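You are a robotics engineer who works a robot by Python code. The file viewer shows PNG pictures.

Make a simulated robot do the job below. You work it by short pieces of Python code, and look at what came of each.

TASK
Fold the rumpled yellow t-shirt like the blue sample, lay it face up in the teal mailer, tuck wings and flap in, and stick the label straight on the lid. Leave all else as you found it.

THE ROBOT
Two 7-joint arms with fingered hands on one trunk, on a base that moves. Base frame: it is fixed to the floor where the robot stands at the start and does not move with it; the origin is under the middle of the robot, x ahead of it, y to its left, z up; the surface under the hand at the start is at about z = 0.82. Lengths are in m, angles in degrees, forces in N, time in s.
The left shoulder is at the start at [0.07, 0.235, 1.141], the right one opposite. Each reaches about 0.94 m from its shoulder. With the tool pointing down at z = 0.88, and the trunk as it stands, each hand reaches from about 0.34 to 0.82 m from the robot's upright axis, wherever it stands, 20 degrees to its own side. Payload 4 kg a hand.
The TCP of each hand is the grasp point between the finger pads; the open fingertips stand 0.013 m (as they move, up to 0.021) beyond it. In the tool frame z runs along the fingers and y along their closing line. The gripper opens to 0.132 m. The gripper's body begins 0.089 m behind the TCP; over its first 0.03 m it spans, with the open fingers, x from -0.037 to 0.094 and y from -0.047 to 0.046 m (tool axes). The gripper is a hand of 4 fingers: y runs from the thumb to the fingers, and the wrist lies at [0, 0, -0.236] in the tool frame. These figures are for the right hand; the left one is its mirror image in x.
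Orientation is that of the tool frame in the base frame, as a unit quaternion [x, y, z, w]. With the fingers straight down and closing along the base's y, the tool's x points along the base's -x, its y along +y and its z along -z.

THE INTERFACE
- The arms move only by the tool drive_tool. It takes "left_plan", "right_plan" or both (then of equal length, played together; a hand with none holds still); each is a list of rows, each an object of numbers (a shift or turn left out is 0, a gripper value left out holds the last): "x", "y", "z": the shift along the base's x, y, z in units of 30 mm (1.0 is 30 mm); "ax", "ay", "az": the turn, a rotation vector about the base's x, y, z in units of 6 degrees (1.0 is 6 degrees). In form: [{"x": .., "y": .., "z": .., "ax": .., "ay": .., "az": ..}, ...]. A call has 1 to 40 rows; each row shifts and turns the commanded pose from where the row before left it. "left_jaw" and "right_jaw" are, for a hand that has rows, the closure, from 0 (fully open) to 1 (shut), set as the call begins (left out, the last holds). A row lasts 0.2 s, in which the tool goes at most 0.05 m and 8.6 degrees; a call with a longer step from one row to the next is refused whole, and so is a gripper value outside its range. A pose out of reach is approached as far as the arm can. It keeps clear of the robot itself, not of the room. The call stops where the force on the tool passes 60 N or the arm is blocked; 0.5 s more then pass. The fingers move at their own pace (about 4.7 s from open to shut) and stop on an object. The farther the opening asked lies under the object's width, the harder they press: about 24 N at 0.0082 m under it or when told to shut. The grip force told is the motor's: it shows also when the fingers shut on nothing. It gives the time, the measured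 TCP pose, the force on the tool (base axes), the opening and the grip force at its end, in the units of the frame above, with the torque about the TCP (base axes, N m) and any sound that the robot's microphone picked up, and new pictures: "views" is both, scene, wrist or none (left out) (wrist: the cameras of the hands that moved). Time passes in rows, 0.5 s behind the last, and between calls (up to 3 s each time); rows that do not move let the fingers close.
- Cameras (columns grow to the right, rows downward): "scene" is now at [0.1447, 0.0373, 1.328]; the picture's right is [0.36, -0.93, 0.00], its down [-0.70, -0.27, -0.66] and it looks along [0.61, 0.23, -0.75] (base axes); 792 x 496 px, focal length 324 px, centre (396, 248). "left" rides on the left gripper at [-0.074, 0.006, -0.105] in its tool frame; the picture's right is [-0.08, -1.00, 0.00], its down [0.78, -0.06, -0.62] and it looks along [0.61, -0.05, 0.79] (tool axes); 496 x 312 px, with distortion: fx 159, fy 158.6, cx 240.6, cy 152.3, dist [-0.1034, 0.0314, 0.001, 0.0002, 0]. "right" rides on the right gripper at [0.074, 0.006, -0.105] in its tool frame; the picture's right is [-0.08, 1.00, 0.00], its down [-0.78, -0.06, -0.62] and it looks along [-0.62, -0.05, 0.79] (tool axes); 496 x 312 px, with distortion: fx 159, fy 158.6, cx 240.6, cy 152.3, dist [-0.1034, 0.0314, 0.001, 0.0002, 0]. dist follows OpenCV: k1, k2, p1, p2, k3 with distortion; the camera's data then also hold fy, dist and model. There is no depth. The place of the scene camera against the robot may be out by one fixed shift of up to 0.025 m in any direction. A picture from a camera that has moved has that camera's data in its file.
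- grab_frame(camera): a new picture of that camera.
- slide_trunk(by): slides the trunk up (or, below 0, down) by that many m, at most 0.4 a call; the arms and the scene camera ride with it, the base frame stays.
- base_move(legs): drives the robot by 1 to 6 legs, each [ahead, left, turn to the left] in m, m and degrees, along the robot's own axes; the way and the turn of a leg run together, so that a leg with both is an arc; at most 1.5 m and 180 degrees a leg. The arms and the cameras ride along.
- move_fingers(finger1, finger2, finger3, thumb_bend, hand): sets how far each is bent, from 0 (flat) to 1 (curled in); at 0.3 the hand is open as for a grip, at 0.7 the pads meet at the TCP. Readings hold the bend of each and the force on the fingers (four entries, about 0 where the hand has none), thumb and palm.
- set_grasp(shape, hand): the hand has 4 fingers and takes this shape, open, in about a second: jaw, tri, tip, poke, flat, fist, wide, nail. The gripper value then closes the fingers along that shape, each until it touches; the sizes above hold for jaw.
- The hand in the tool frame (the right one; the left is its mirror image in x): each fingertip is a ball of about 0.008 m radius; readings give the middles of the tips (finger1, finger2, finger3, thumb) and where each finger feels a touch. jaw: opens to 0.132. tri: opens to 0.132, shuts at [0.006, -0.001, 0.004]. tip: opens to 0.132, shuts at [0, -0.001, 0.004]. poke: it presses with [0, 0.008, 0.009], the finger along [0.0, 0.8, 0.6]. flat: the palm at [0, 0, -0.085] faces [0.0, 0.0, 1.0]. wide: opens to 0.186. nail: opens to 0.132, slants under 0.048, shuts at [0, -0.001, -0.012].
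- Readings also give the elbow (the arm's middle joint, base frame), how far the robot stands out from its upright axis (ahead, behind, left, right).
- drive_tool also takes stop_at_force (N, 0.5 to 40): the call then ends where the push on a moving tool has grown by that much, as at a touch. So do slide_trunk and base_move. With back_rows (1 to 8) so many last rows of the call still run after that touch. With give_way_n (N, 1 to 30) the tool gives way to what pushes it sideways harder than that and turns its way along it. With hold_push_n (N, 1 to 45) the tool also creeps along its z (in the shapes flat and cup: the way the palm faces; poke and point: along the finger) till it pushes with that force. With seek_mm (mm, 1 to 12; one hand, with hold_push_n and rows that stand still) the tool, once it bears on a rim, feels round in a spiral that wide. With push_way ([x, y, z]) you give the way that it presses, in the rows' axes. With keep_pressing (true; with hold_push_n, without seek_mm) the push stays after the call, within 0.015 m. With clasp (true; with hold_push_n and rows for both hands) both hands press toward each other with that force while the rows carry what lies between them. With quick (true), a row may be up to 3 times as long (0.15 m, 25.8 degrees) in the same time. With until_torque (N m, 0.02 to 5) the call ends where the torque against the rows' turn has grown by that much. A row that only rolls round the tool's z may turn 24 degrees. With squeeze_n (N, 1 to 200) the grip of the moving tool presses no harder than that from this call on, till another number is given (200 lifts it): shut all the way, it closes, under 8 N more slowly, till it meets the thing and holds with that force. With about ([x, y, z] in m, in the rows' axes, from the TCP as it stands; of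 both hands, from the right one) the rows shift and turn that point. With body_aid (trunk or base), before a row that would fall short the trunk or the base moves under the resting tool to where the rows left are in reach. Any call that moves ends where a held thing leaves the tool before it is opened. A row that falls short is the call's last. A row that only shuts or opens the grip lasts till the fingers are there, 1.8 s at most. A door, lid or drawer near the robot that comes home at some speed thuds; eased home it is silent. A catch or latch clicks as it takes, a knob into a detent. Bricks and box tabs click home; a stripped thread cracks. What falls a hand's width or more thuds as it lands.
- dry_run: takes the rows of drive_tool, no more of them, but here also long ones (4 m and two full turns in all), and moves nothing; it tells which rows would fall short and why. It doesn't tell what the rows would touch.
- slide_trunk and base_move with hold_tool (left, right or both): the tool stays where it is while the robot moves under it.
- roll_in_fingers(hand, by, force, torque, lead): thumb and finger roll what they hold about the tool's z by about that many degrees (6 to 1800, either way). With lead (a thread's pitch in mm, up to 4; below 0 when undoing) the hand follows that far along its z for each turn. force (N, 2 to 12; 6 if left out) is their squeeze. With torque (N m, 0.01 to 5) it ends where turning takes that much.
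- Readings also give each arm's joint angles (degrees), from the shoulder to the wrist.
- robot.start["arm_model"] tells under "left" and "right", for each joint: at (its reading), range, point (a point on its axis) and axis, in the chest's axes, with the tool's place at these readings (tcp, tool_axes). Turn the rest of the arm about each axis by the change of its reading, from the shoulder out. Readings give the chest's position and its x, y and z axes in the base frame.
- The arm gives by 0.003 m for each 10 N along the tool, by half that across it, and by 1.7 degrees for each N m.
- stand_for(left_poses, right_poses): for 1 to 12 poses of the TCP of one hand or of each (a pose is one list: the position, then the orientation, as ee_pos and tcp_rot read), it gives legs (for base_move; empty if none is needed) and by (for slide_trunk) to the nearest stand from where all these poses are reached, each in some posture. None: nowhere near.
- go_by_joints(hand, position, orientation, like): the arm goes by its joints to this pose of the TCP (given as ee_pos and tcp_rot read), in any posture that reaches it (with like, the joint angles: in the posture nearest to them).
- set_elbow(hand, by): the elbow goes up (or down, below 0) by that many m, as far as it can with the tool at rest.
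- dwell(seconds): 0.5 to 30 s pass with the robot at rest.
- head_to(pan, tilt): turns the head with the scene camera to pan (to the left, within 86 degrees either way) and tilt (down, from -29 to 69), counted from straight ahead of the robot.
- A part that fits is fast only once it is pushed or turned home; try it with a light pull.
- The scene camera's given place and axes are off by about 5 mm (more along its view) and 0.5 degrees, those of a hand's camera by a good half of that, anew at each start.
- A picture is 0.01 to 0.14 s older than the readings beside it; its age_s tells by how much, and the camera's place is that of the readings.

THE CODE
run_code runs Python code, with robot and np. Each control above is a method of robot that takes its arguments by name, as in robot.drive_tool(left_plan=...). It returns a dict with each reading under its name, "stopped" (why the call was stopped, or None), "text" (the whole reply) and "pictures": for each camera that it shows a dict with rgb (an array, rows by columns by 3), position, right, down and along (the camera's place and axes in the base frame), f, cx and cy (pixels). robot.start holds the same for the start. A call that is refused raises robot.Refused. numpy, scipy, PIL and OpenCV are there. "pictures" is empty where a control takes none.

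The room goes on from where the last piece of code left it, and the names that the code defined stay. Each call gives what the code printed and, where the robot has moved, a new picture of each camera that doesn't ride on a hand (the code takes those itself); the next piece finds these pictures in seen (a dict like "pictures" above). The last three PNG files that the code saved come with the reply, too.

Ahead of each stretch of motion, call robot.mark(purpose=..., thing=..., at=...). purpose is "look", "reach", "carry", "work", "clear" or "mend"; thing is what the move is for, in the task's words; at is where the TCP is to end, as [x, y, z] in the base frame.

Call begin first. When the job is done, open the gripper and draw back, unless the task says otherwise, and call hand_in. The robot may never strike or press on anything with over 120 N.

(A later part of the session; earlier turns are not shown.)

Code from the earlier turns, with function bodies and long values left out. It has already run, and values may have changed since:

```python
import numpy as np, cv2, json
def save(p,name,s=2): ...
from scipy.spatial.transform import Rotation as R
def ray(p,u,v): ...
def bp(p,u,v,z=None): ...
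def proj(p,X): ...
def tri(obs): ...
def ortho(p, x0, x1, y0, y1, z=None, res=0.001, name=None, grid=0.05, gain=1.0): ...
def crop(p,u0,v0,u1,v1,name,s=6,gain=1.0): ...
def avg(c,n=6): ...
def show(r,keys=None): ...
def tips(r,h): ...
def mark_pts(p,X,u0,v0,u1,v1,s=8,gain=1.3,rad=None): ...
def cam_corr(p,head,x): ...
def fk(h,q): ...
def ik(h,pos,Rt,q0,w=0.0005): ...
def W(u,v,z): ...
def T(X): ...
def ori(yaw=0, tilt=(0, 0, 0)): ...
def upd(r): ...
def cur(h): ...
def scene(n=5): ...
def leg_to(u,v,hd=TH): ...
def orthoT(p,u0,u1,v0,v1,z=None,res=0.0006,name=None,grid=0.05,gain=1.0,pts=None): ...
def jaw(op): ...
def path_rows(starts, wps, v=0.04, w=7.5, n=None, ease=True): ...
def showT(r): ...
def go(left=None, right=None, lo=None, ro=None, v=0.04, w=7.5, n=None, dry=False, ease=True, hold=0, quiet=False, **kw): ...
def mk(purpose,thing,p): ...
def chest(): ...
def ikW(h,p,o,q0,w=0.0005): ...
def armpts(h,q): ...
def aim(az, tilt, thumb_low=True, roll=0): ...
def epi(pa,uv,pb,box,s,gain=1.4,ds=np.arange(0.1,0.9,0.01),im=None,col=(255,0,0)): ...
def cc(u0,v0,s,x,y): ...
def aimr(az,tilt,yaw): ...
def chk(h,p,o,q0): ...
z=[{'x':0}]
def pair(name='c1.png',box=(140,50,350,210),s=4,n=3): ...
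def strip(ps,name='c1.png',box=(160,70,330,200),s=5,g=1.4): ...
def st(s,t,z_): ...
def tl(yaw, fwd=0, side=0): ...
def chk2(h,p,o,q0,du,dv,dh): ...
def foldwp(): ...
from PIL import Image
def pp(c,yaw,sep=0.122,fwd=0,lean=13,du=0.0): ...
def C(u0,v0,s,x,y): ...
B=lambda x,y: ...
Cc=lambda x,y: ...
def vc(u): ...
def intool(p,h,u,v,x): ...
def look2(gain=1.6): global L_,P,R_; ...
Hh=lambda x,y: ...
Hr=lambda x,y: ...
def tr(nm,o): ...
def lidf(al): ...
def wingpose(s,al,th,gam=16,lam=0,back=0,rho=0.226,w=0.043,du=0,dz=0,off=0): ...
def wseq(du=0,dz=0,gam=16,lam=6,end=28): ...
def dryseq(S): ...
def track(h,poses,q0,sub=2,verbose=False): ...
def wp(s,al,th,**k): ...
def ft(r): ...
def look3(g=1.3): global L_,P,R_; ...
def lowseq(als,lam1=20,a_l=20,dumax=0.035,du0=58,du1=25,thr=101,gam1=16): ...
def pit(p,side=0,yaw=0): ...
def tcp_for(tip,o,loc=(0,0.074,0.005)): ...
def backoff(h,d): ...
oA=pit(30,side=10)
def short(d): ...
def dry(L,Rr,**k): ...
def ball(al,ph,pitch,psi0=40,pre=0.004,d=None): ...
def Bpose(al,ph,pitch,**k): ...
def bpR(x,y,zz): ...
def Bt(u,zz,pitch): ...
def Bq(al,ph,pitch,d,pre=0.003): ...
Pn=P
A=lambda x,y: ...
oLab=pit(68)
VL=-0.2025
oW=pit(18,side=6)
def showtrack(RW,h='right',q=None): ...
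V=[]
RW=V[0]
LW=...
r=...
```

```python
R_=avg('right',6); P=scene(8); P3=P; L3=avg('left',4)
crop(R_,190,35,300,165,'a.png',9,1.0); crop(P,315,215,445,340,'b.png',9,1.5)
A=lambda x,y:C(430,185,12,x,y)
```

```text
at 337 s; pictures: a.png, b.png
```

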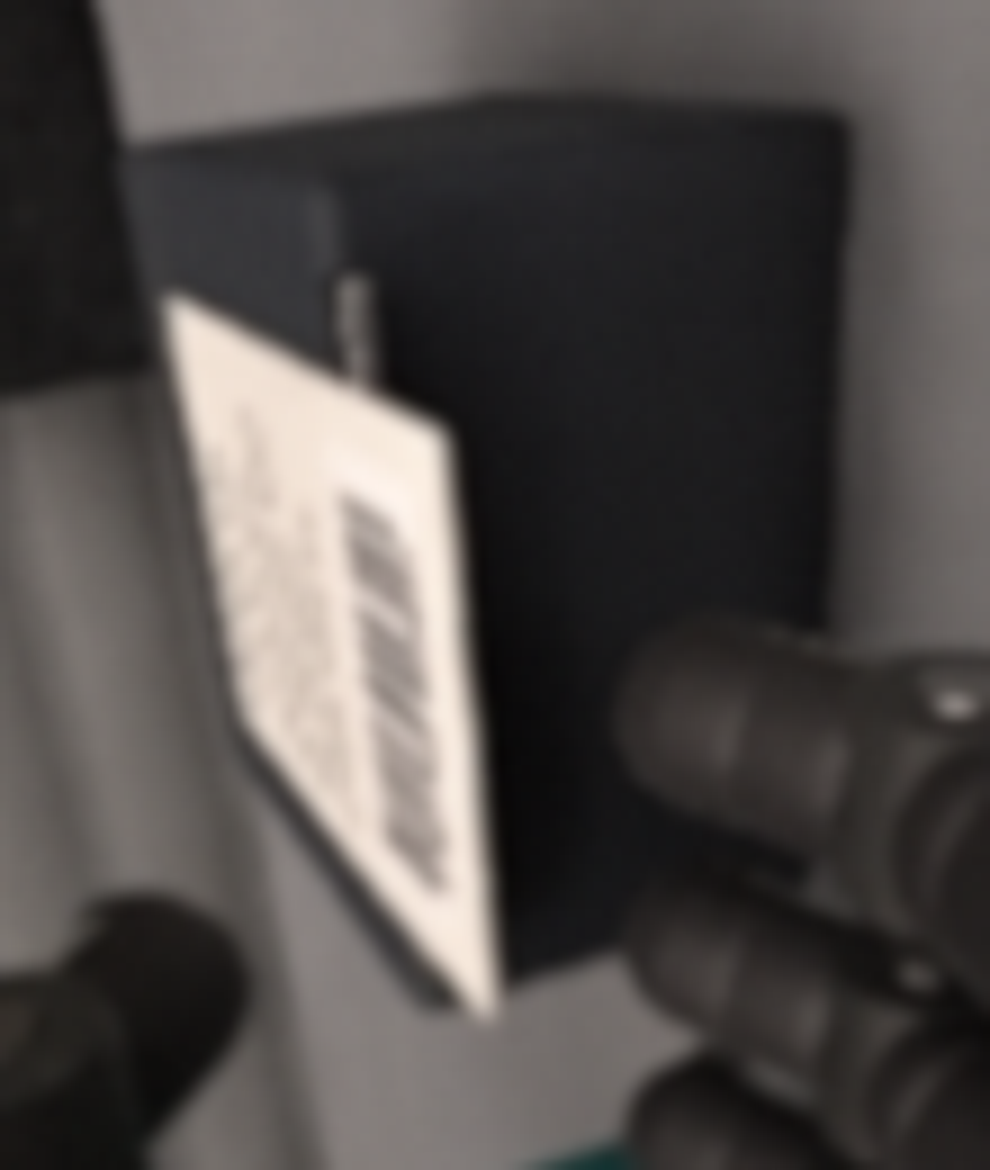

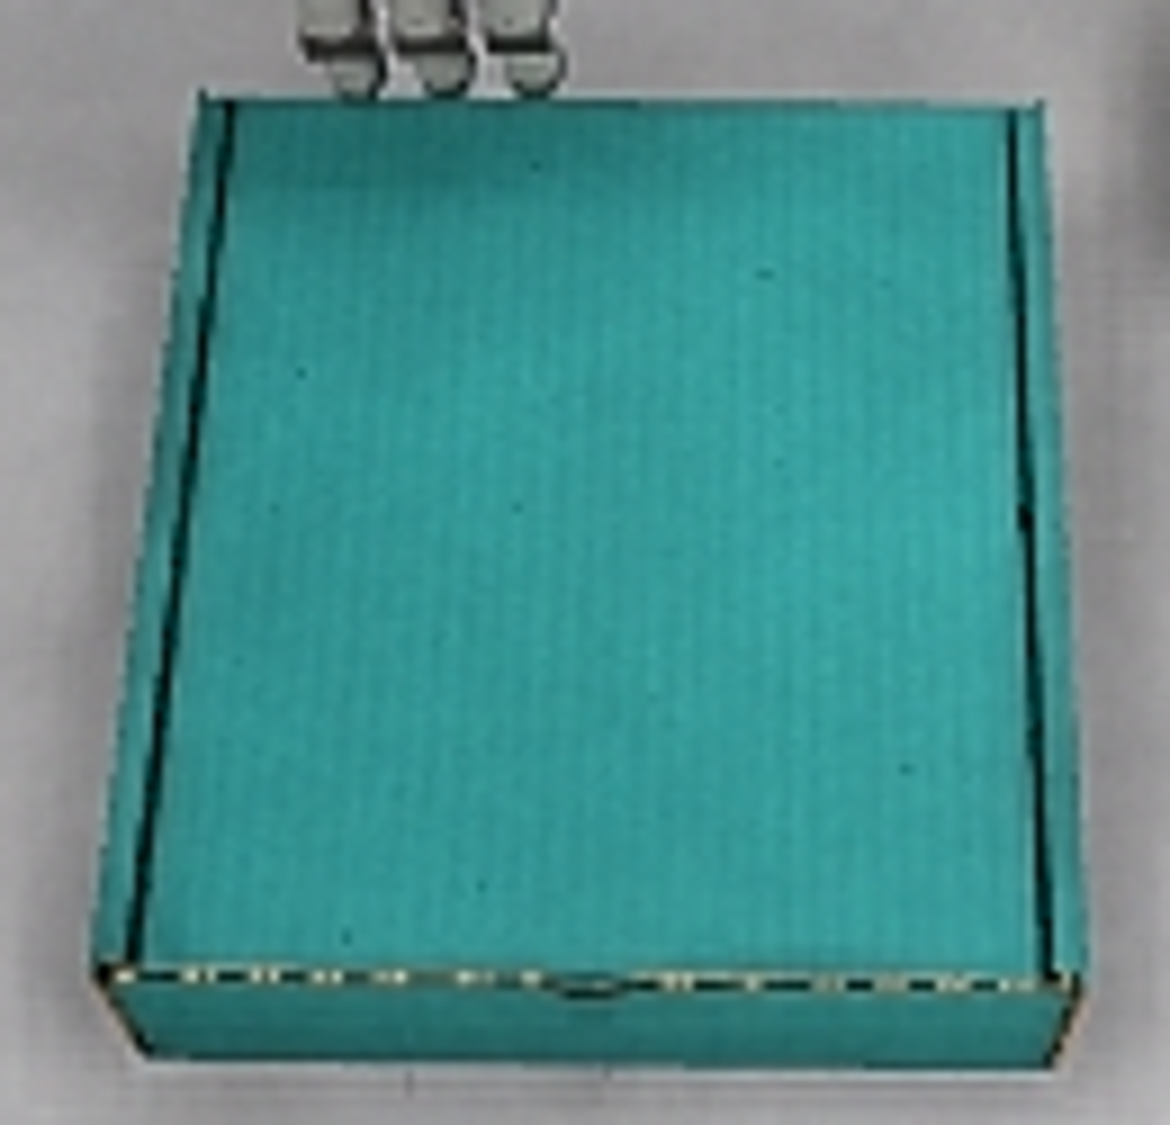

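```python
Bq_=lambda x,y:(C(190,35,9,x,y)[0]+1.8,C(190,35,9,x,y)[1]-0.7)
for nm,a,b in (('NL',(420,745),(494,1025)),('NR',(782,752),(452,428)),('FL',(383,315),(240,722)),('FR',(720,312),(163,290))):
    X=tri([(Pn,*A(*a)),(R_,*Bq_(*b))]); print(nm,T(X[0]).round(4),np.round(X[1],4),[T(bp(R_,*Bq_(*b),zz)).round(4)[:2].tolist() for zz in (0.897,0.90)])
D=lambda x,y:C(315,215,9,x,y)
cs=[T(bp(P3,*D(*xy),0.898)) for xy in ((199,96),(1044,104),(1090,985),(92,972))]
print(np.round(cs,4)); print('centre',np.mean(cs,0).round(4))
for i,j in ((3,0),(2,1)): d_=cs[j]-cs[i]; print('side yaw',np.degrees(np.arctan2(d_[1],d_[0])).round(2))
for i,j in ((1,0),(2,3)): d_=cs[j]-cs[i]; print('end yaw',(np.degrees(np.arctan2(d_[1],d_[0]))-90).round(2))
```

```text
NL [ 0.702  -0.1652  0.8965] [0.0017 0.0017] [[0.7041, -0.1653], [0.6967, -0.1712]]
NR [ 0.6992 -0.2412  0.8988] [0.0002 0.0002] [[0.7038, -0.2402], [0.6964, -0.2421]]
FL [ 0.8132 -0.1654  0.8992] [0.0009 0.0009] [[0.8261, -0.1606], [0.8121, -0.1667]]
FR [ 0.8144 -0.2416  0.9002] [0.0002 0.0002] [[0.829, -0.2395], [0.8149, -0.2414]]
[[ 0.7574  0.1718  0.898 ]
 [ 0.7604 -0.0788  0.898 ]
 [ 0.4948 -0.0813  0.898 ]
 [ 0.4928  0.1696  0.898 ]]
centre [0.6263 0.0453 0.898 ]
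side yaw 0.47
side yaw 0.54
end yaw 0.7
end yaw 0.44
at 337 s; pictures: none, as the robot has not moved
```

```python
oLab=pit(75)
RW=[((0.685,-0.203,0.906),pit(72)),((0.709,-0.203,0.899),oLab)]
if dry(None,RW,v=0.012):
    r=go(None,RW,v=0.012,ro=0.024); print(T(tips(r,'right')).round(4))
    R_=avg('right',4); crop(R_,170,35,330,185,'b.png',7,1.2)
```

```text
['every row is in reach']
t 338.9 stopped None
  left uvz [0.7688 0.0862 1.022 ] F [ 0.5 -0.4 -0.2] op 0.1315 gf 0.0 ff [0.0, 0.0, 0.0, 0.1, 0.0, 0.0] q [66, 22, -75, 82, -75, -34, -42]
  right uvz [ 0.7091 -0.2026  0.8983] F [-0.3  0.1 -0.3] op 0.0243 gf 0.1 ff [0.1, 0.0, 0.0, 0.0, 0.0, 0.0] q [33, 37, -111, 80, 71, -34, -120]
  >> right joints allow a turn about the tool's z of: [360.0, -60.0]
[[ 0.7091 -0.2252  0.877 ]
 [ 0.7092 -0.2023  0.8773]
 [ 0.7082 -0.1786  0.8769]
 [ 0.7186 -0.2026  0.9183]]
at 339 s; pictures: scene, b.png
```

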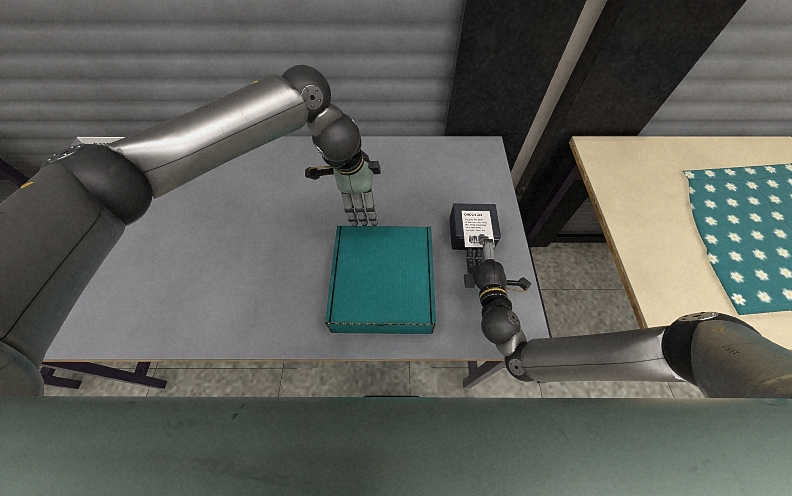

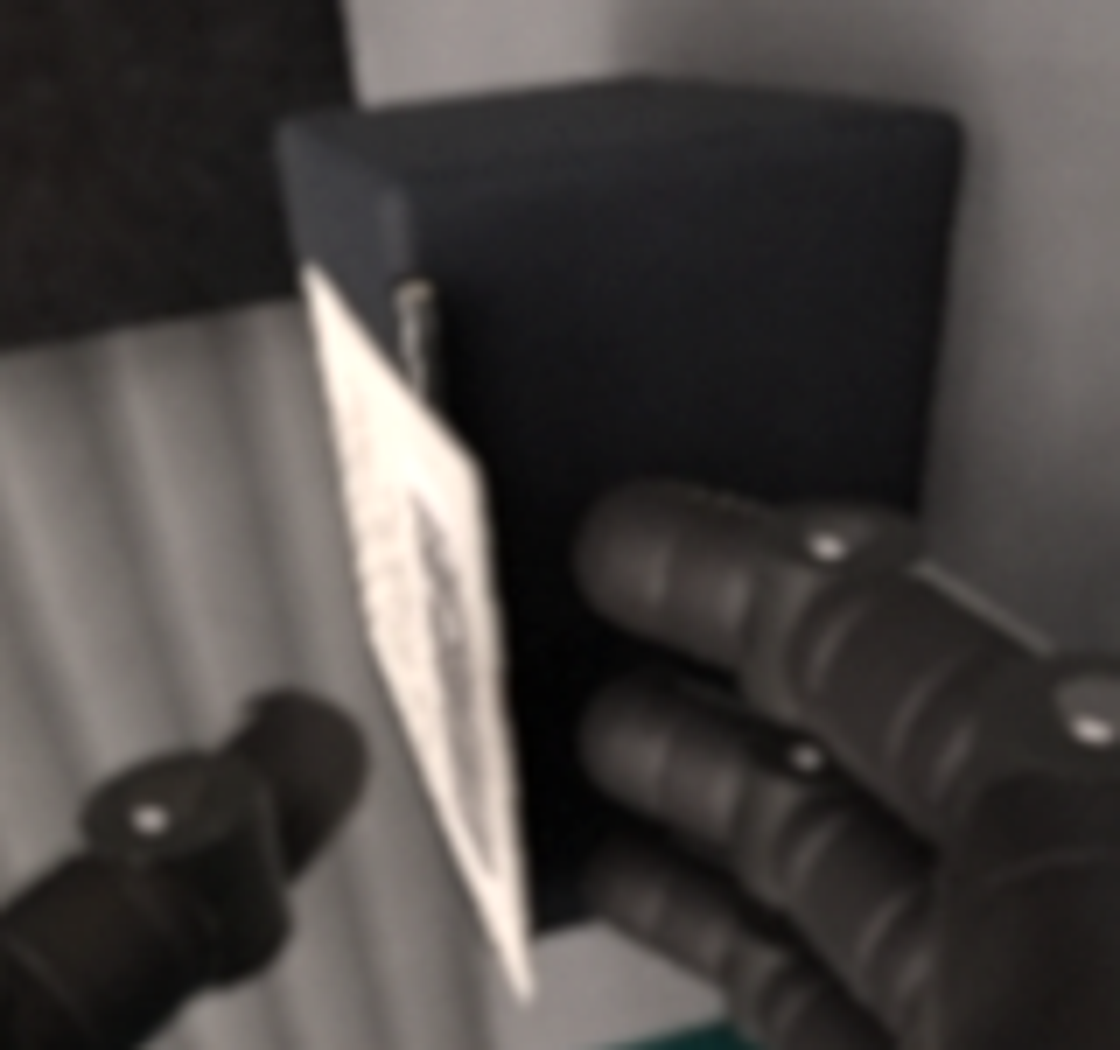

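```python
Rl=R_
Bq2=lambda x,y:(C(170,35,7,x,y)[0]+1.8,C(170,35,7,x,y)[1]-0.7)
for zz in (0.895,0.897,0.899,0.901):
    q=[T(bp(R_,*Bq2(*b),zz)).round(4)[:2] for b in ((483,465),(530,1003),(304,258),(374,640))]; print(zz,[a.tolist() for a in q],'w',round(np.linalg.norm(q[0]-q[1]),4),'len',round(np.linalg.norm(q[0]-q[2]),4))
```

```text
0.895 [[0.7137, -0.2372], [0.7122, -0.1596], [0.8603, -0.2347], [0.8391, -0.154]] w 0.0776 len 0.1466
0.897 [[0.7053, -0.2404], [0.7038, -0.1688], [0.8403, -0.238], [0.8208, -0.1636]] w 0.0716 len 0.135
0.899 [[0.6968, -0.2435], [0.6955, -0.1781], [0.8203, -0.2413], [0.8024, -0.1733]] w 0.0654 len 0.1235
0.901 [[0.6883, -0.2466], [0.6872, -0.1873], [0.8003, -0.2447], [0.7841, -0.183]] w 0.0593 len 0.112
at 339 s; pictures: none, as the robot has not moved
```

```python
from scipy.optimize import least_squares
def fitrect(p,uvs,x0,Wd=0.076,Ln=0.114,fix=None):
    # corners NR, NL, FR, FL ; x=(u,v,z of near-edge middle, roll, pitch, yaw)
    loc=np.array([[0,-Wd/2,0],[0,Wd/2,0],[Ln,-Wd/2,0],[Ln,Wd/2,0]])
    def f(x):
        X=x[:3]+R.from_euler('xyz',x[3:],degrees=True).apply(loc)
        e=(proj(p,np.array([W(*q) for q in X]))-np.array(uvs)).ravel()
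        return np.concatenate([e,(x[3:]-x0[3:])*(0.02 if fix is None else fix)])
    s=least_squares(f,x0,x_scale=[.01,.01,.01,3,3,3]); return s.x.round(4),s.fun.round(2)
uv=[Bq2(*b) for b in ((483,465),(530,1003),(304,258),(374,640))]
print(fitrect(Rl,uv,np.array([0.70,-0.203,0.898,0,0,0.])))
print(fitrect(Rl,uv,np.array([0.70,-0.203,0.898,0,0,0.]),fix=0.5))
P=scene(8); crop(P,450,195,520,275,'a.png',12,1.1)
Image.fromarray(mark_pts(P,tips(r,'right'),450,195,520,275,s=12,rad=0.008,gain=1.2)).save('b.png')
```

```text
(array([ 0.7078, -0.2017,  0.8962, -0.6975, -0.9375, -0.4082]), array([-0.2 , -0.13,  0.34,  0.3 ,  0.41,  0.52, -0.57, -0.78, -0.01,
       -0.02, -0.01]))
(array([ 0.7077, -0.2017,  0.8962, -0.6   , -0.8632, -0.3766]), array([-0.2 , -0.18,  0.23,  0.34,  0.54,  0.53, -0.55, -0.76, -0.3 ,
       -0.43, -0.19]))
at 339 s; pictures: a.png, b.png
```

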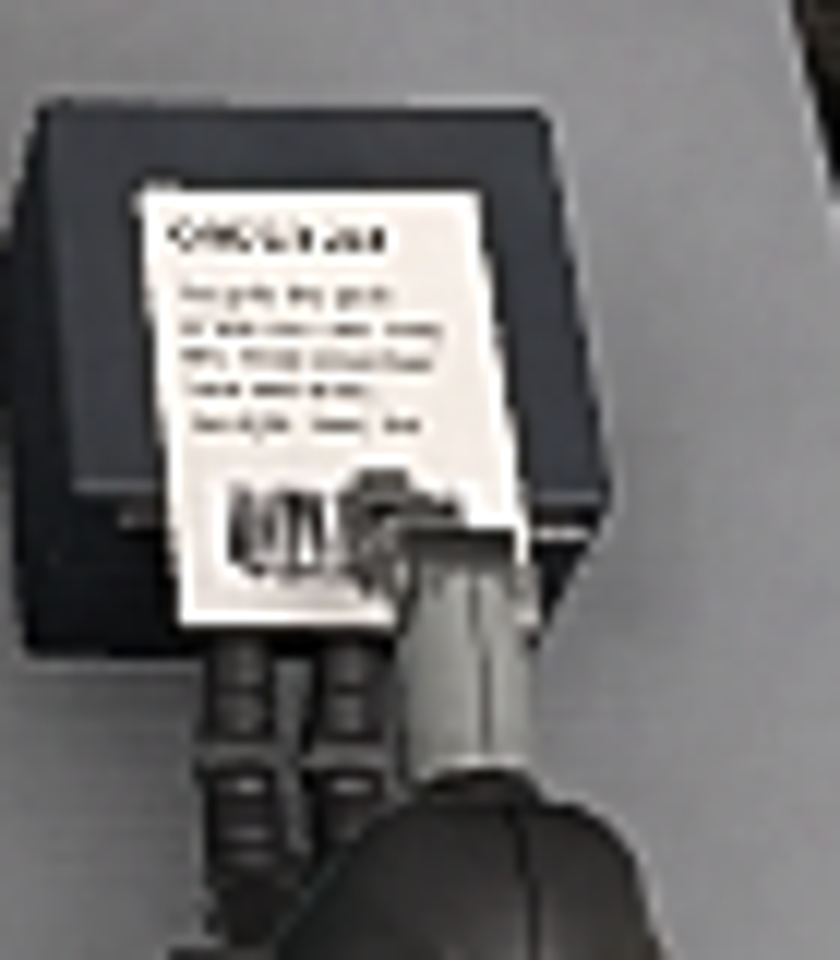

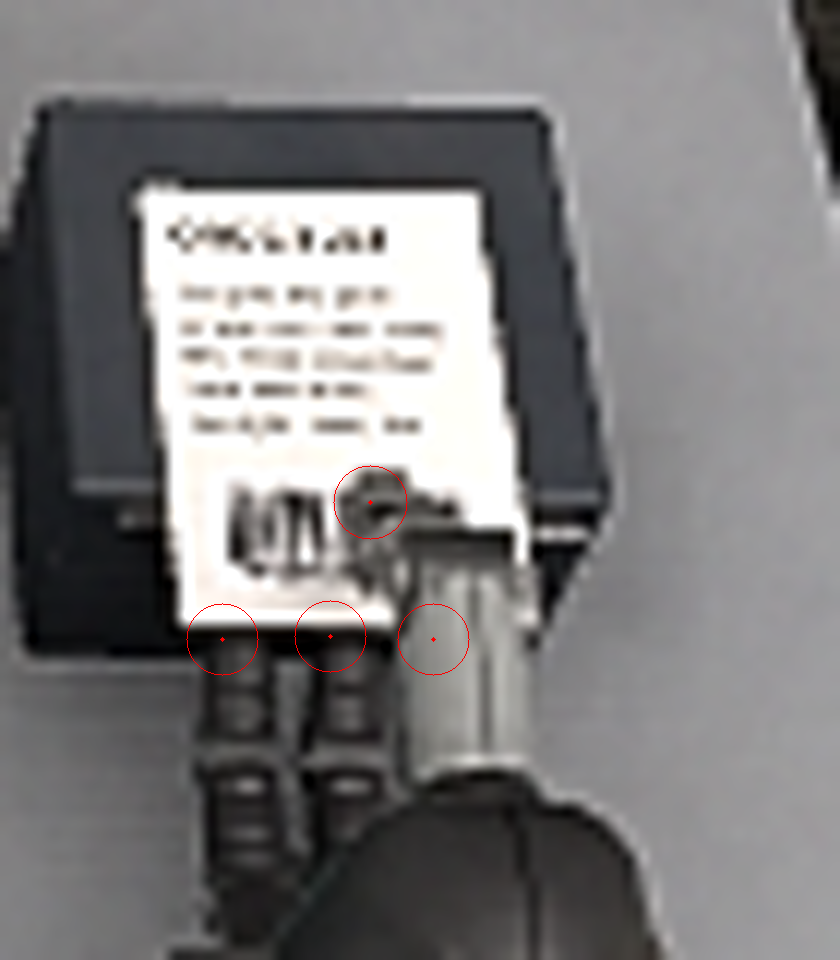

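```python
r=go(None,[((0.716,-0.202,0.8975),oLab)],n=2,quiet=True)
r=upd(robot.drive_tool(right_plan=z*4,right_jaw=1.0,squeeze_n=8)); showT(r); ft(r); print(T(tips(r,'right')).round(4))
R_=avg('right',4); crop(R_,170,35,330,185,'b.png',7,1.2)
```

```text
t 341.9 stopped None
  left uvz [0.7687 0.0863 1.0221] F [ 0.6 -0.5  0.1] op 0.1315 gf 0.0 ff [0.1, 0.0, 0.1, 0.0, 0.0, 0.0] q [66, 22, -75, 82, -75, -34, -42]
  right uvz [ 0.7161 -0.2021  0.8985] F [ 0.6 -0.3  1.3] op 0.0 gf 7.9 ff [0.2, 2.8, 0.1, 0.1, 5.5, 0.0] q [33, 36, -111, 79, 70, -34, -120]
  >> right joints allow a turn about the tool's z of: [360.0, -70.0]
    left F [ 0.6 -0.5  0.1] M [0.06 0.06 0.04] bend [0.3, 0.3, 0.3, 0.3]
    right F [ 0.6 -0.3  1.3] M [-0.03 -0.02  0.01] bend [0.73, 0.7, 0.72, 0.7]
[[ 0.7186 -0.2254  0.8961]
 [ 0.7194 -0.2018  0.8902]
 [ 0.7185 -0.1798  0.8939]
 [ 0.7213 -0.2027  0.9049]]
at 342 s; pictures: scene, b.png
```

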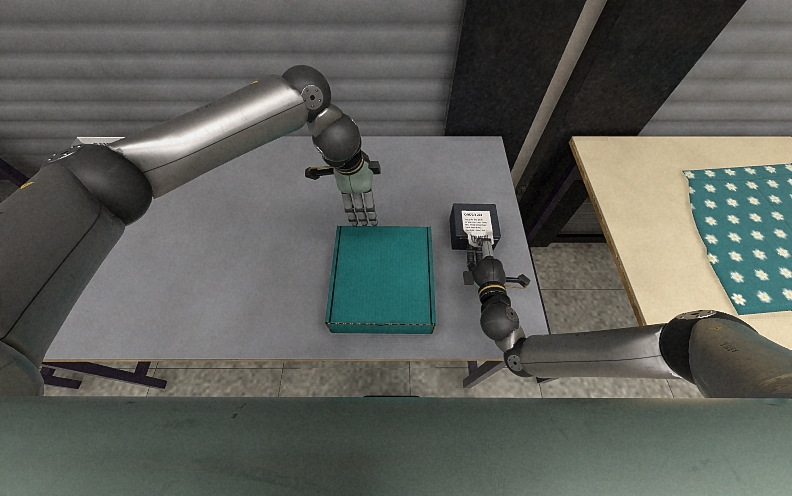

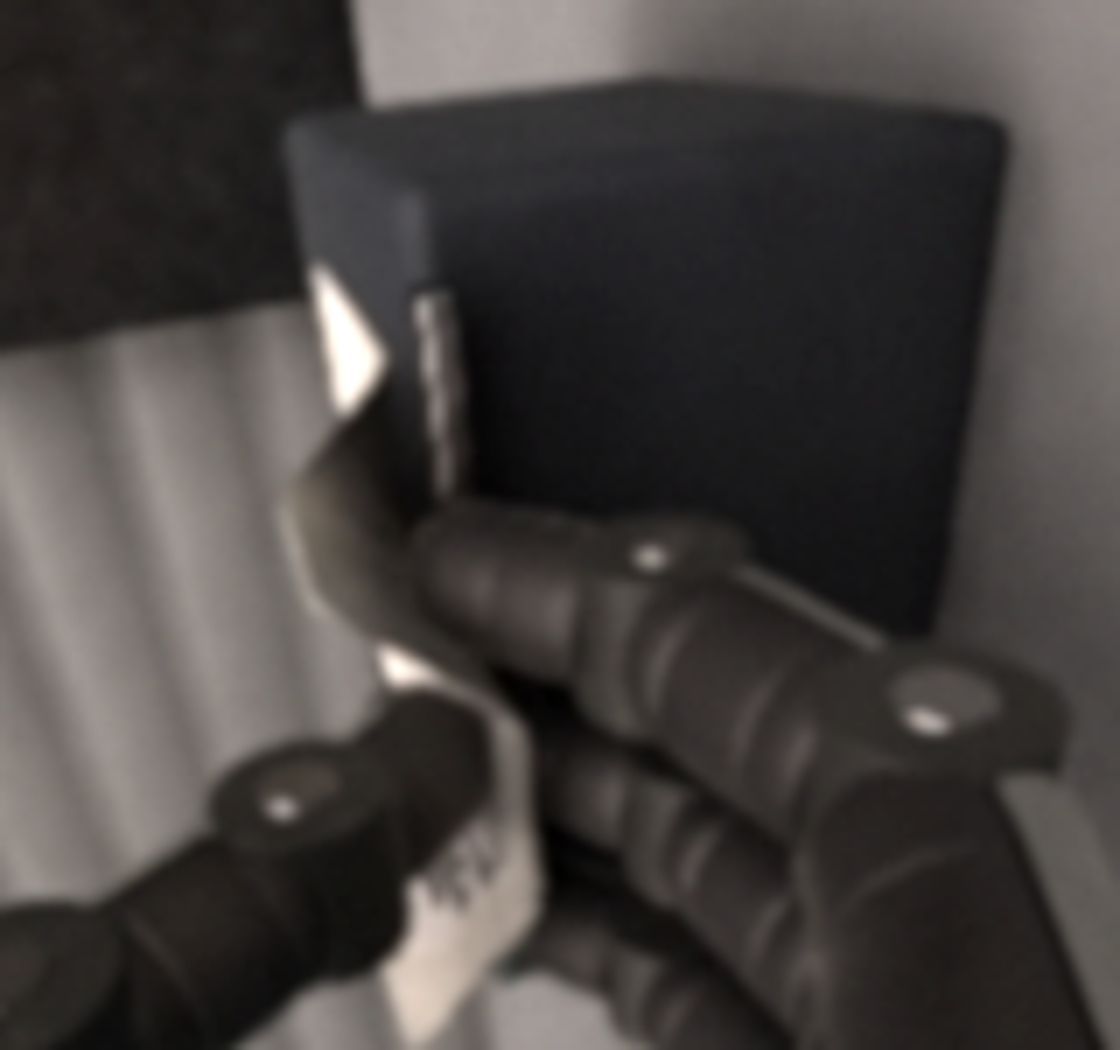

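```python
r=upd(robot.move_fingers(hand='right',finger1=0.695,finger3=0.695)); showT(r); ft(r); print(T(tips(r,'right')).round(4))
R_=avg('right',4); crop(R_,170,35,330,185,'b.png',7,1.2)
P=scene(8); crop(P,450,195,520,275,'a.png',12,1.1)
```

```text
t 342.8 stopped None
  left uvz [0.7687 0.0864 1.022 ] F [ 0.6 -0.3  0.2] op 0.1315 gf 0.2 ff [0.0, 0.0, 0.0, 0.0, 0.0, 0.1] q [66, 22, -75, 82, -75, -34, -42]
  right uvz [ 0.7161 -0.2021  0.8985] F [ 0.6 -0.3  1.5] op 0.0127 gf 4.4 ff [0.0, 2.9, 0.0, 0.0, 5.6, 0.1] q [33, 36, -111, 79, 70, -34, -120]
    left F [ 0.6 -0.3  0.2] M [0.04 0.08 0.03] bend [0.3, 0.3, 0.3, 0.3]
    right F [ 0.6 -0.3  1.5] M [-0.03 -0.03  0.02] bend [0.7, 0.7, 0.69, 0.7]
[[ 0.719  -0.2253  0.8882]
 [ 0.7194 -0.2018  0.8902]
 [ 0.7196 -0.1792  0.8882]
 [ 0.7213 -0.2027  0.9049]]
at 343 s; pictures: scene, b.png, a.png
```

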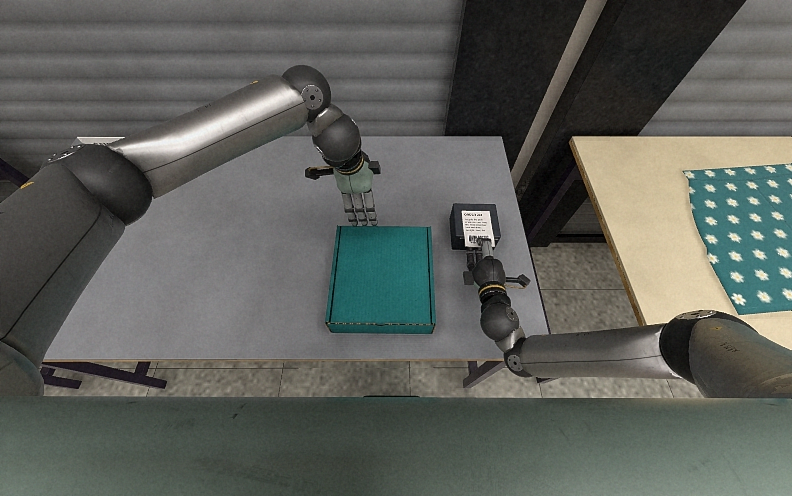

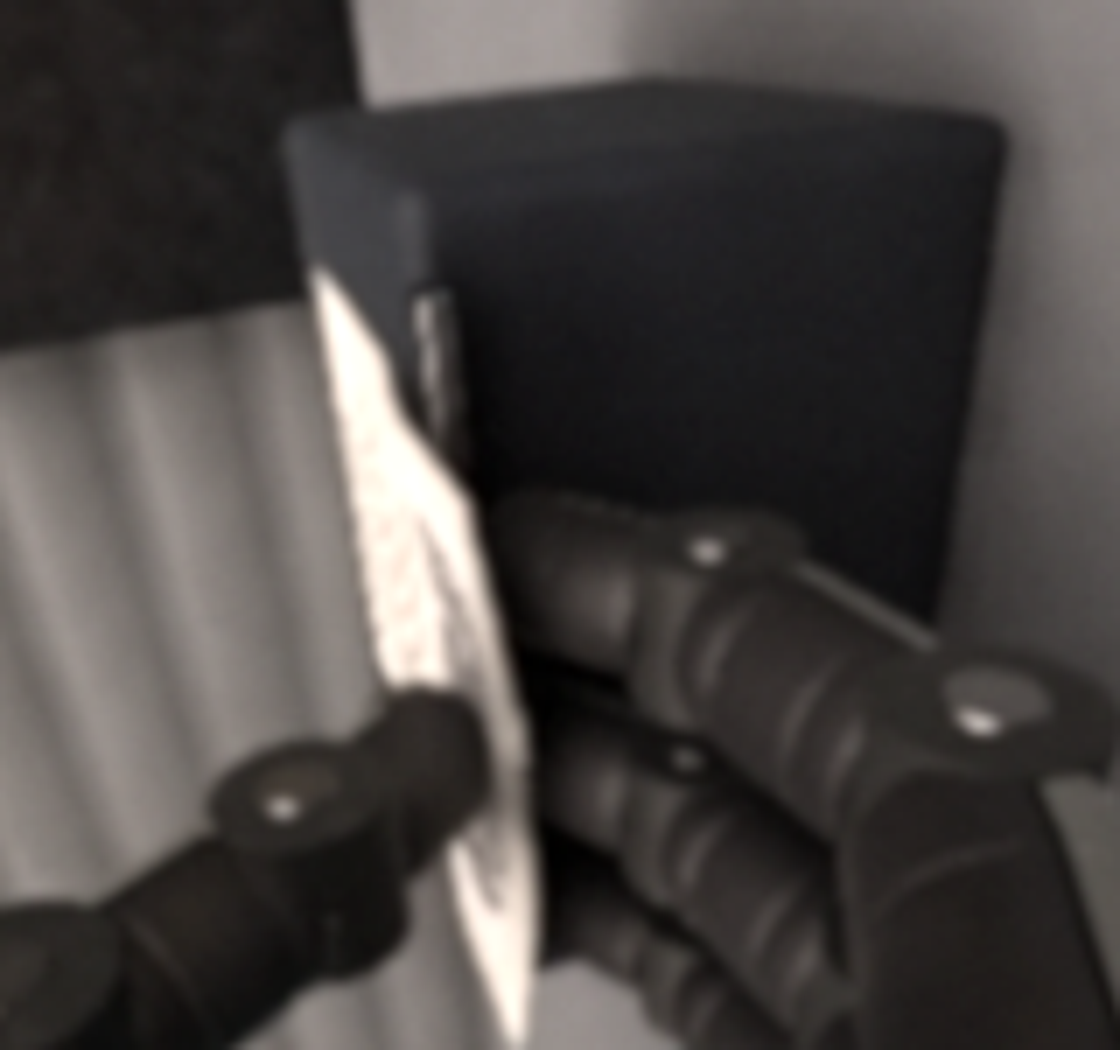

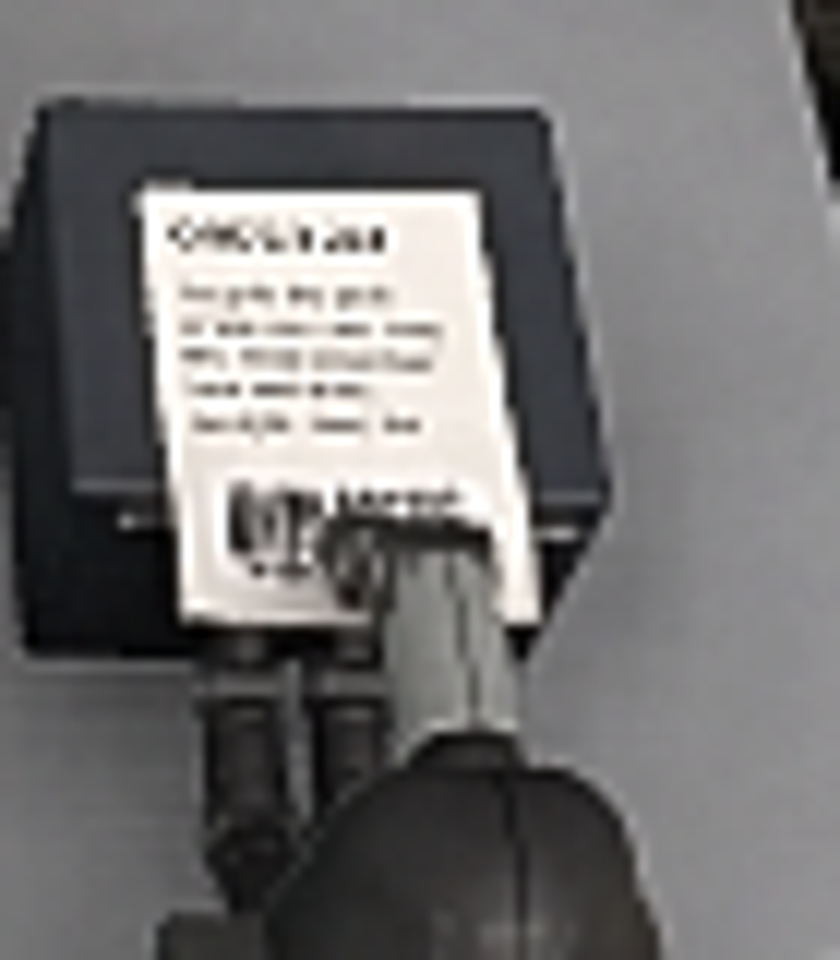

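```python
mk('carry','label to the lid of the teal mailer',(0.735,-0.202,0.97))
r=go(None,[((0.718,-0.202,0.912),pit(72)),((0.725,-0.202,0.935),pit(66))],v=0.006); ft(r)
R_=avg('right',4); crop(R_,150,20,350,200,'b.png',6,1.2)
P=scene(8); crop(P,450,195,520,275,'a.png',12,1.1)
```

```text
t 345.0 stopped None
  left uvz [0.7687 0.0863 1.0221] F [ 0.9 -0.2  0. ] op 0.1315 gf 0.1 ff [0.0, 0.0, 0.1, 0.0, 0.0, 0.0] q [66, 22, -75, 82, -75, -34, -42]
  right uvz [ 0.7249 -0.2022  0.9345] F [-0.2  0.2 -0.5] op 0.0127 gf 4.4 ff [0.0, 4.4, 0.0, 0.0, 4.3, 0.0] q [40, 45, -108, 96, 58, -43, -120]
  >> right joints allow a turn about the tool's z of: [360.0, -70.0]
    left F [ 0.9 -0.2  0. ] M [0.01 0.12 0.02] bend [0.3, 0.3, 0.3, 0.3]
    right F [-0.2  0.2 -0.5] M [-0.05 -0.03 -0.03] bend [0.69, 0.7, 0.69, 0.7]
at 345 s; pictures: scene, b.png, a.png
```

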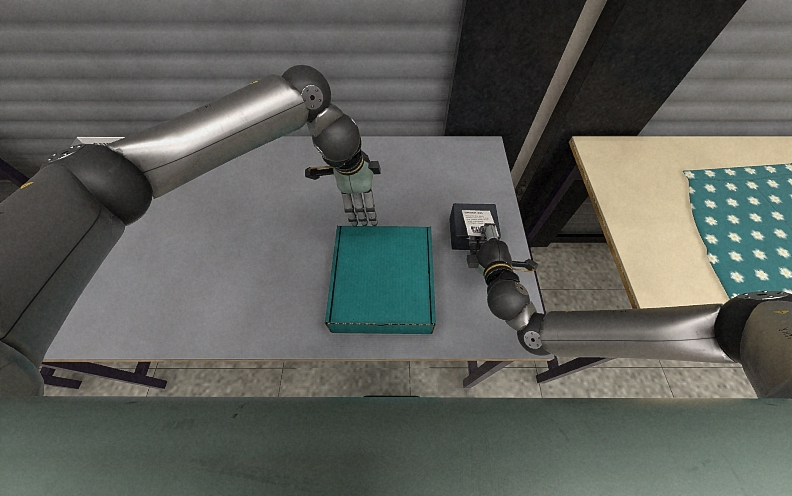

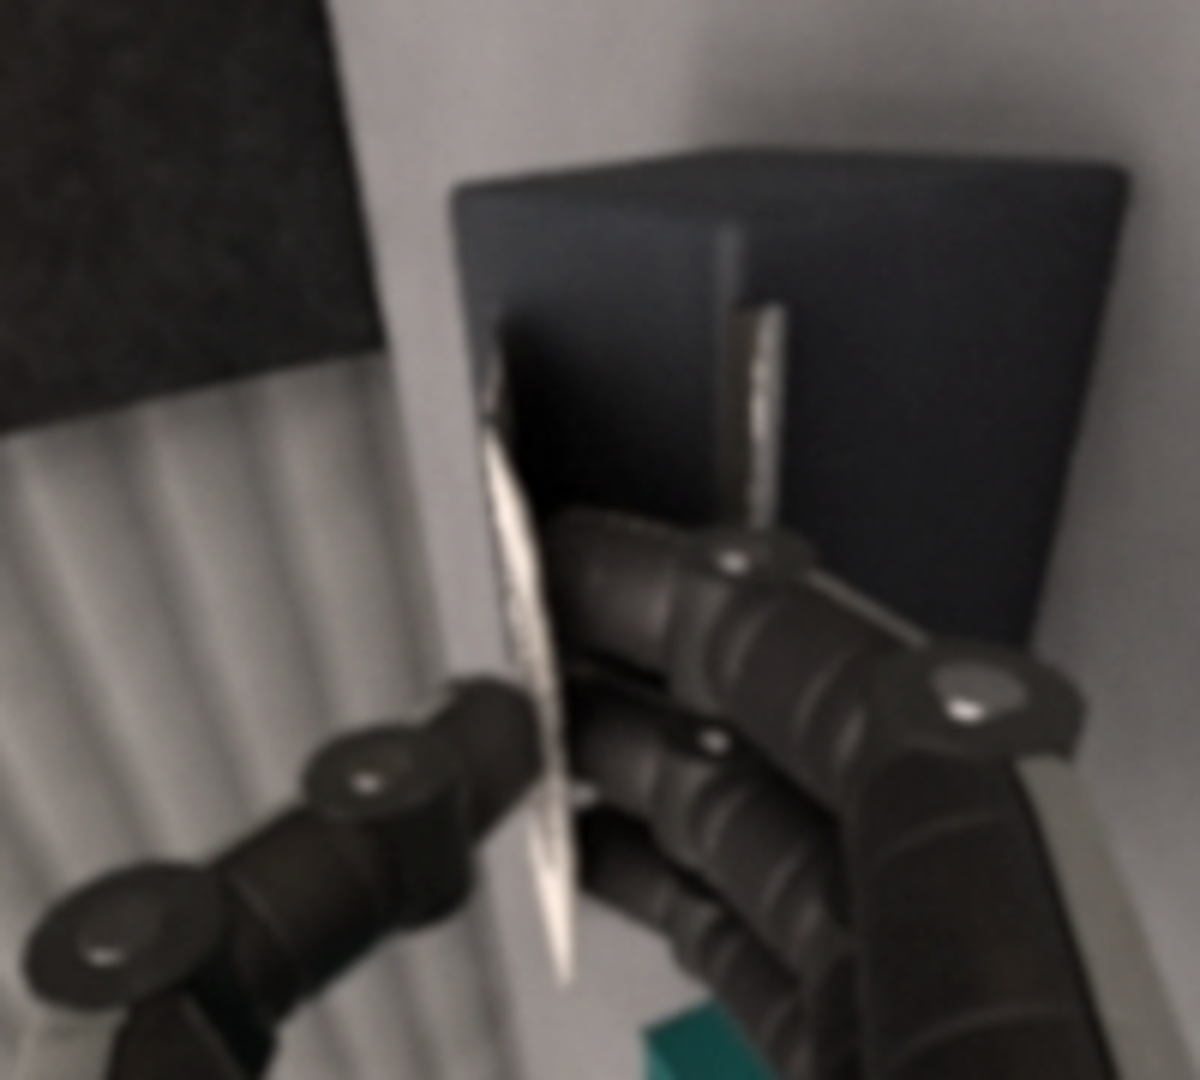

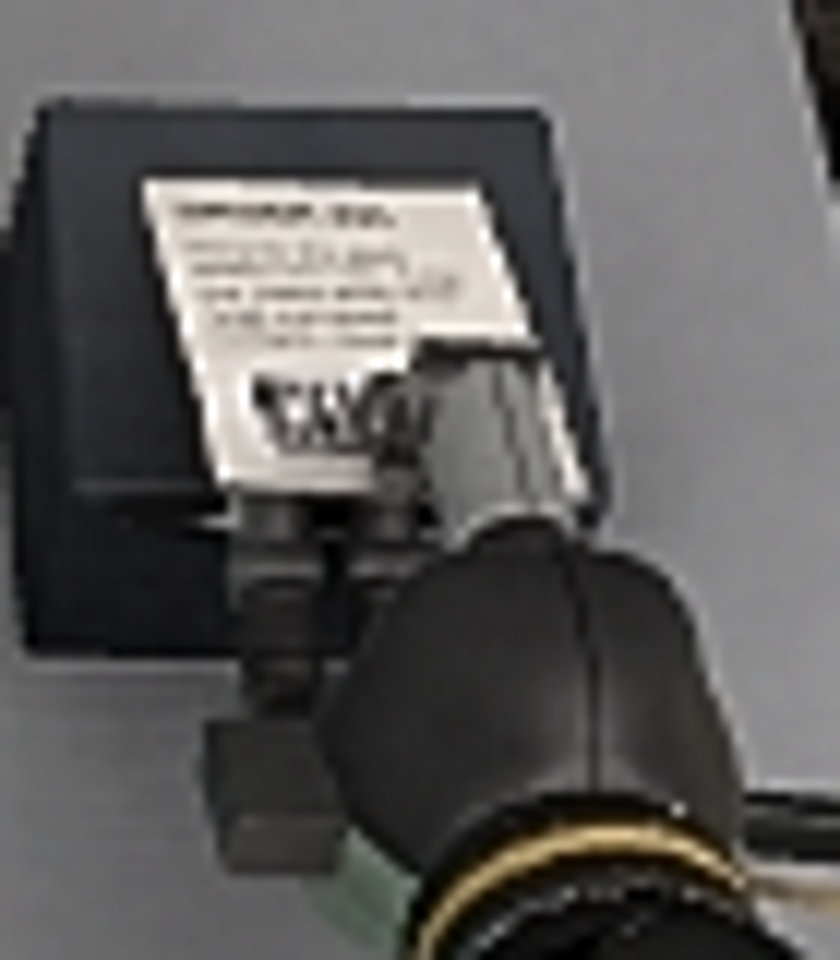

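```python
oP=pit(63,yaw=0.6)
RW=[((0.722,-0.20,0.965),pit(66)),((0.68,-0.13,0.985),pit(65,side=-2)),((0.61,0.0,0.98),pit(64)),((0.589,0.046,0.962),oP)]
RW2=RW+[((0.589,0.046,0.935),oP),((0.55,0.046,0.94),oP),((0.47,0.0,0.97),pit(60))]
dry(None,RW2,v=0.02)
if dry(None,RW,v=0.02):
    r=go(None,RW,v=0.02); ft(r); look3(1.2)
```

```text
['right hand would fall short: row 15, 16, 23, 24, 25, 26, 27 (row 15: joint 5, 7 at its end (1 is at the shoulder); short by 0.01 m and 1.0 degrees; another posture of the arm reaches the last pose; with body_aid the robot looks for a place from which the rows are in reach)']
['right hand would fall short: row 15 (row 15: joint 5, 7 at its end (1 is at the shoulder); short by 0.01 m and 1.0 degrees; another posture of the arm reaches the last pose; with body_aid the robot looks for a place from which the rows are in reach)']
at 345 s; pictures: scene
```

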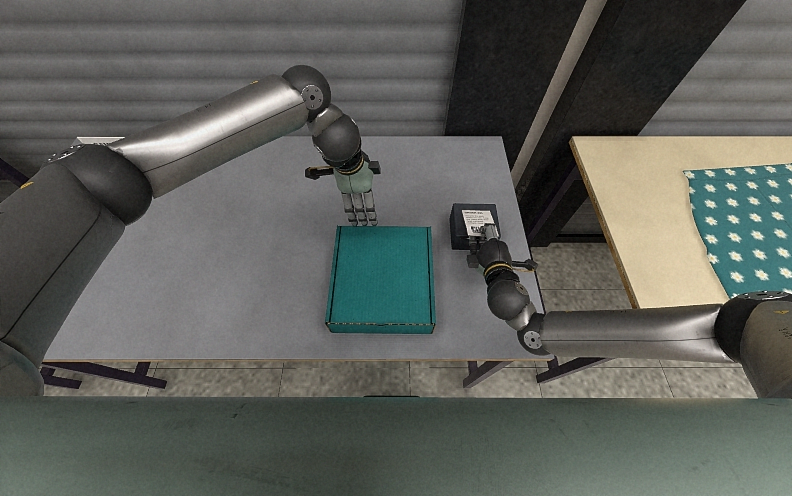

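```python
for pt in (50,56,63,70):
    for dv in (0,0.06,0.12):
        o_=pit(pt,yaw=0.6)
        RW=[((0.722,-0.20,0.965),pit(66)),((0.68,-0.13-dv/3,0.985),pit((66*2+pt)/3)),((0.61,0.0-dv,0.98),pit(pt)),((0.589,0.046-dv,0.962),o_),((0.589,0.046-dv,0.933),o_),((0.55,0.046-dv,0.938),o_)]
        print(pt,dv,end=' '); dry(None,RW,v=0.02)
```

```text
50 0 ['right hand would fall short: row 14, 15, 16, 17 (row 14: joint 5, 7 at its end (1 is at the shoulder); short by 0.016 m and 1.0 degrees; another posture of the arm reaches the last pose; with body_aid the robot looks for a place from which the rows are in reach)']
50 0.06 ['right hand would fall short: row 13, 14 (row 13: joint 5, 7 at its end (1 is at the shoulder); short by 0.011 m and 1.0 degrees; another posture of the arm reaches the last pose; with body_aid the robot looks for a place from which the rows are in reach)']
50 0.12 ['every row is in reach']
56 0 ['right hand would fall short: row 14, 15, 16 (row 14: joint 5, 7 at its end (1 is at the shoulder); short by 0.01 m and 1.0 degrees; another posture of the arm reaches the last pose; with body_aid the robot looks for a place from which the rows are in reach)']
56 0.06 ['right hand would fall short: row 13, 14 (row 13: joint 5, 7 at its end (1 is at the shoulder); short by 0.009 m and 0.0 degrees; another posture of the arm reaches the last pose; with body_aid the robot looks for a place from which the rows are in reach)']
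56 0.12 ['every row is in reach']
63 0 ['right hand would fall short: row 15, 16 (row 15: joint 5, 7 at its end (1 is at the shoulder); short by 0.01 m and 1.0 degrees; another posture of the arm reaches the last pose; with body_aid the robot looks for a place from which the rows are in reach)']
63 0.06 ['every row is in reach']
63 0.12 ['every row is in reach']
70 0 ['every row is in reach']
70 0.06 ['every row is in reach']
70 0.12 ['every row is in reach']
at 345 s; pictures: scene
```

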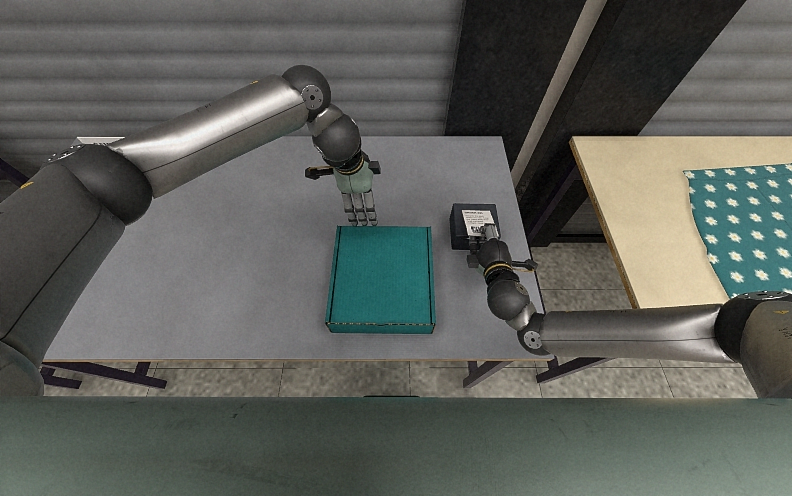

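```python
RW=[((0.722,-0.20,0.962),pit(68)),((0.68,-0.13,0.978),pit(70)),((0.61,0.0,0.975),pit(71)),((0.589,0.046,0.962),pit(66,yaw=0.6))]
ok=dry(None,RW+[((0.589,0.046,0.935),oP),((0.55,0.046,0.938),oP)],v=0.02)
if dry(None,RW,v=0.02):
    r=go(None,RW,v=0.02); ft(r); look3(1.2)
```

```text
['right hand would fall short: row 17 (row 17: joint 5, 7 at its end (1 is at the shoulder); short by 0.01 m and 1.0 degrees; another posture of the arm reaches the last pose; with body_aid the robot looks for a place from which the rows are in reach)']
['right hand would fall short: row 19 (row 19: joint 5, 7 at its end (1 is at the shoulder); short by 0.007 m and 1.0 degrees; another posture of the arm reaches the last pose; with body_aid the robot looks for a place from which the rows are in reach)']
at 345 s; pictures: scene
```

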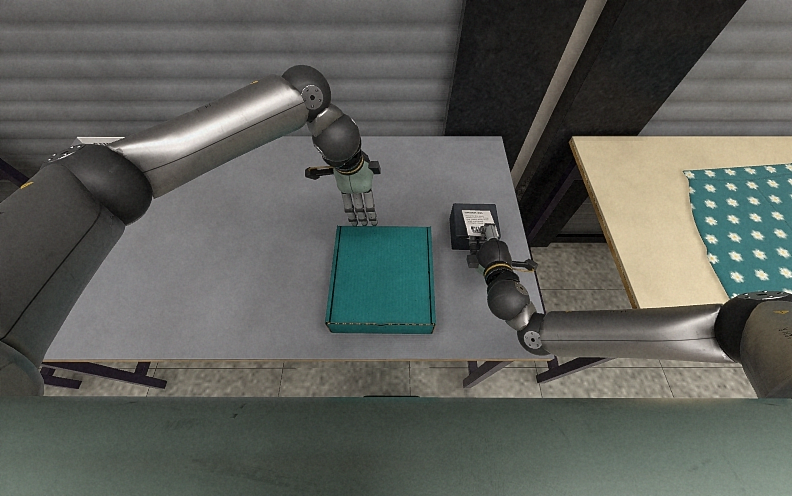

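```python
showtrack(RW+[((0.589,0.046,0.935),oP),((0.55,0.046,0.938),oP)])
for dv in (0.05,0.08,0.10):
    RWs=[((0.722,-0.20,0.962),pit(67)),((0.68,-0.15,0.978),pit(67)),((0.61,0.0-dv,0.975),pit(66)),((0.589,0.046-dv,0.962),oP),((0.589,0.046-dv,0.933),oP),((0.55,0.046-dv,0.938),oP),((0.49,-0.05-dv,0.97),oP)]
    print(dv,end=' '); dry(None,RWs,v=0.015)
```

```text
right [ 0.725 -0.202  0.934] [  40   45 -108   95   57  -43 -120] 0.0 0.0 elb [ 0.39 -0.44  1.23]
right [ 0.722 -0.2    0.962] [  41   46 -108  100   61  -44 -125] 0.0 0.0 elb [ 0.39 -0.44  1.24]
right [ 0.68  -0.13   0.978] [  35   36 -109  102   80  -45 -145] 0.0 0.0 elb [ 0.39 -0.39  1.19]
right [0.61  0.    0.975] [   9   17  -86   98   81  -28 -169] 0.002 1.0 elb [ 0.28 -0.28  1.11]
right [0.589 0.046 0.962] [   9   11  -88   94   81  -32 -169] 0.005 2.6 elb [ 0.28 -0.25  1.1 ]
right [0.589 0.046 0.935] [   9    9  -88   91   81  -36 -169] 0.001 0.3 elb [ 0.28 -0.24  1.1 ]
right [0.55  0.046 0.938] [   4   11  -87   94   81  -29 -169] 0.006 2.7 elb [ 0.25 -0.25  1.1 ]
0.05 ['right hand would fall short: row 27, 29 (row 27: joint 5, 7 at its end (1 is at the shoulder); short by 0.012 m and 0.0 degrees; another posture of the arm reaches the last pose; with body_aid the robot looks for a place from which the rows are in reach)']
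0.08 ['every row is in reach']
0.1 ['every row is in reach']
at 345 s; pictures: scene
```

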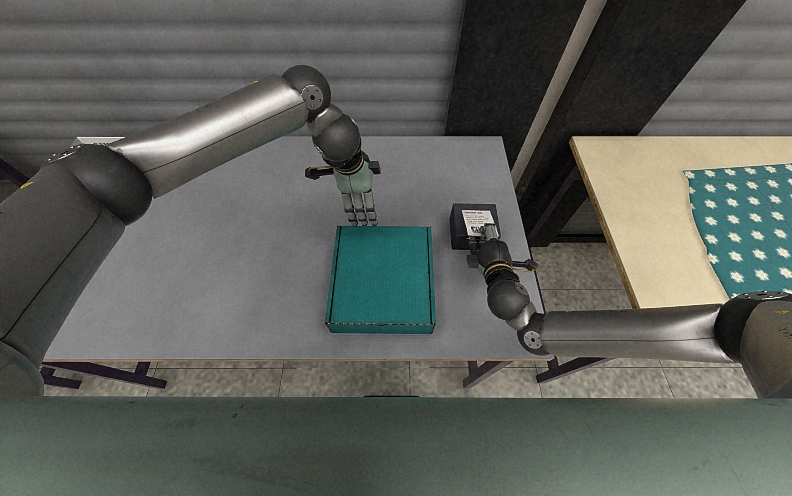

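```python
mk('carry','label to the lid of the teal mailer',(0.589,0.046,0.935))
RW=[((0.722,-0.20,0.962),pit(67)),((0.68,-0.15,0.978),pit(67)),((0.592,-0.044,0.975),pit(65,yaw=0.6))]
if dry(None,RW,v=0.02):
    r=go(None,RW,v=0.02,quiet=True)
    r=upd(robot.base_move(legs=[[0.0,0.09,0.0]],hold_tool='left')); showT(r); ft(r)
    print(r['robot x, y, heading'])
    look3(1.2); P=scene(8); crop(P,340,210,500,370,'a.png',7,1.3)
```

```text
['every row is in reach']
t 351.2 stopped None
  left uvz [0.7684 0.0886 1.0217] F [ 0.6 -0.3  0. ] op 0.1315 gf 0.1 ff [0.0, 0.0, 0.1, 0.0, 0.0, 0.0] q [68, 8, -77, 72, -75, -36, -39]
  right uvz [0.5916 0.0483 0.9749] F [-0.4 -0.1 -0.3] op 0.0127 gf 4.3 ff [0.1, 4.4, 0.0, 0.1, 4.3, 0.1] q [10, 25, -88, 109, 83, -35, -172]
    left F [ 0.6 -0.3  0. ] M [0.03 0.07 0.03] bend [0.3, 0.3, 0.3, 0.3]
    right F [-0.4 -0.1 -0.3] M [-0.02 -0.02  0.01] bend [0.69, 0.7, 0.69, 0.7]
[0.1345, 0.1291, 7.1]
at 351 s; pictures: scene, c.png, a.png
```

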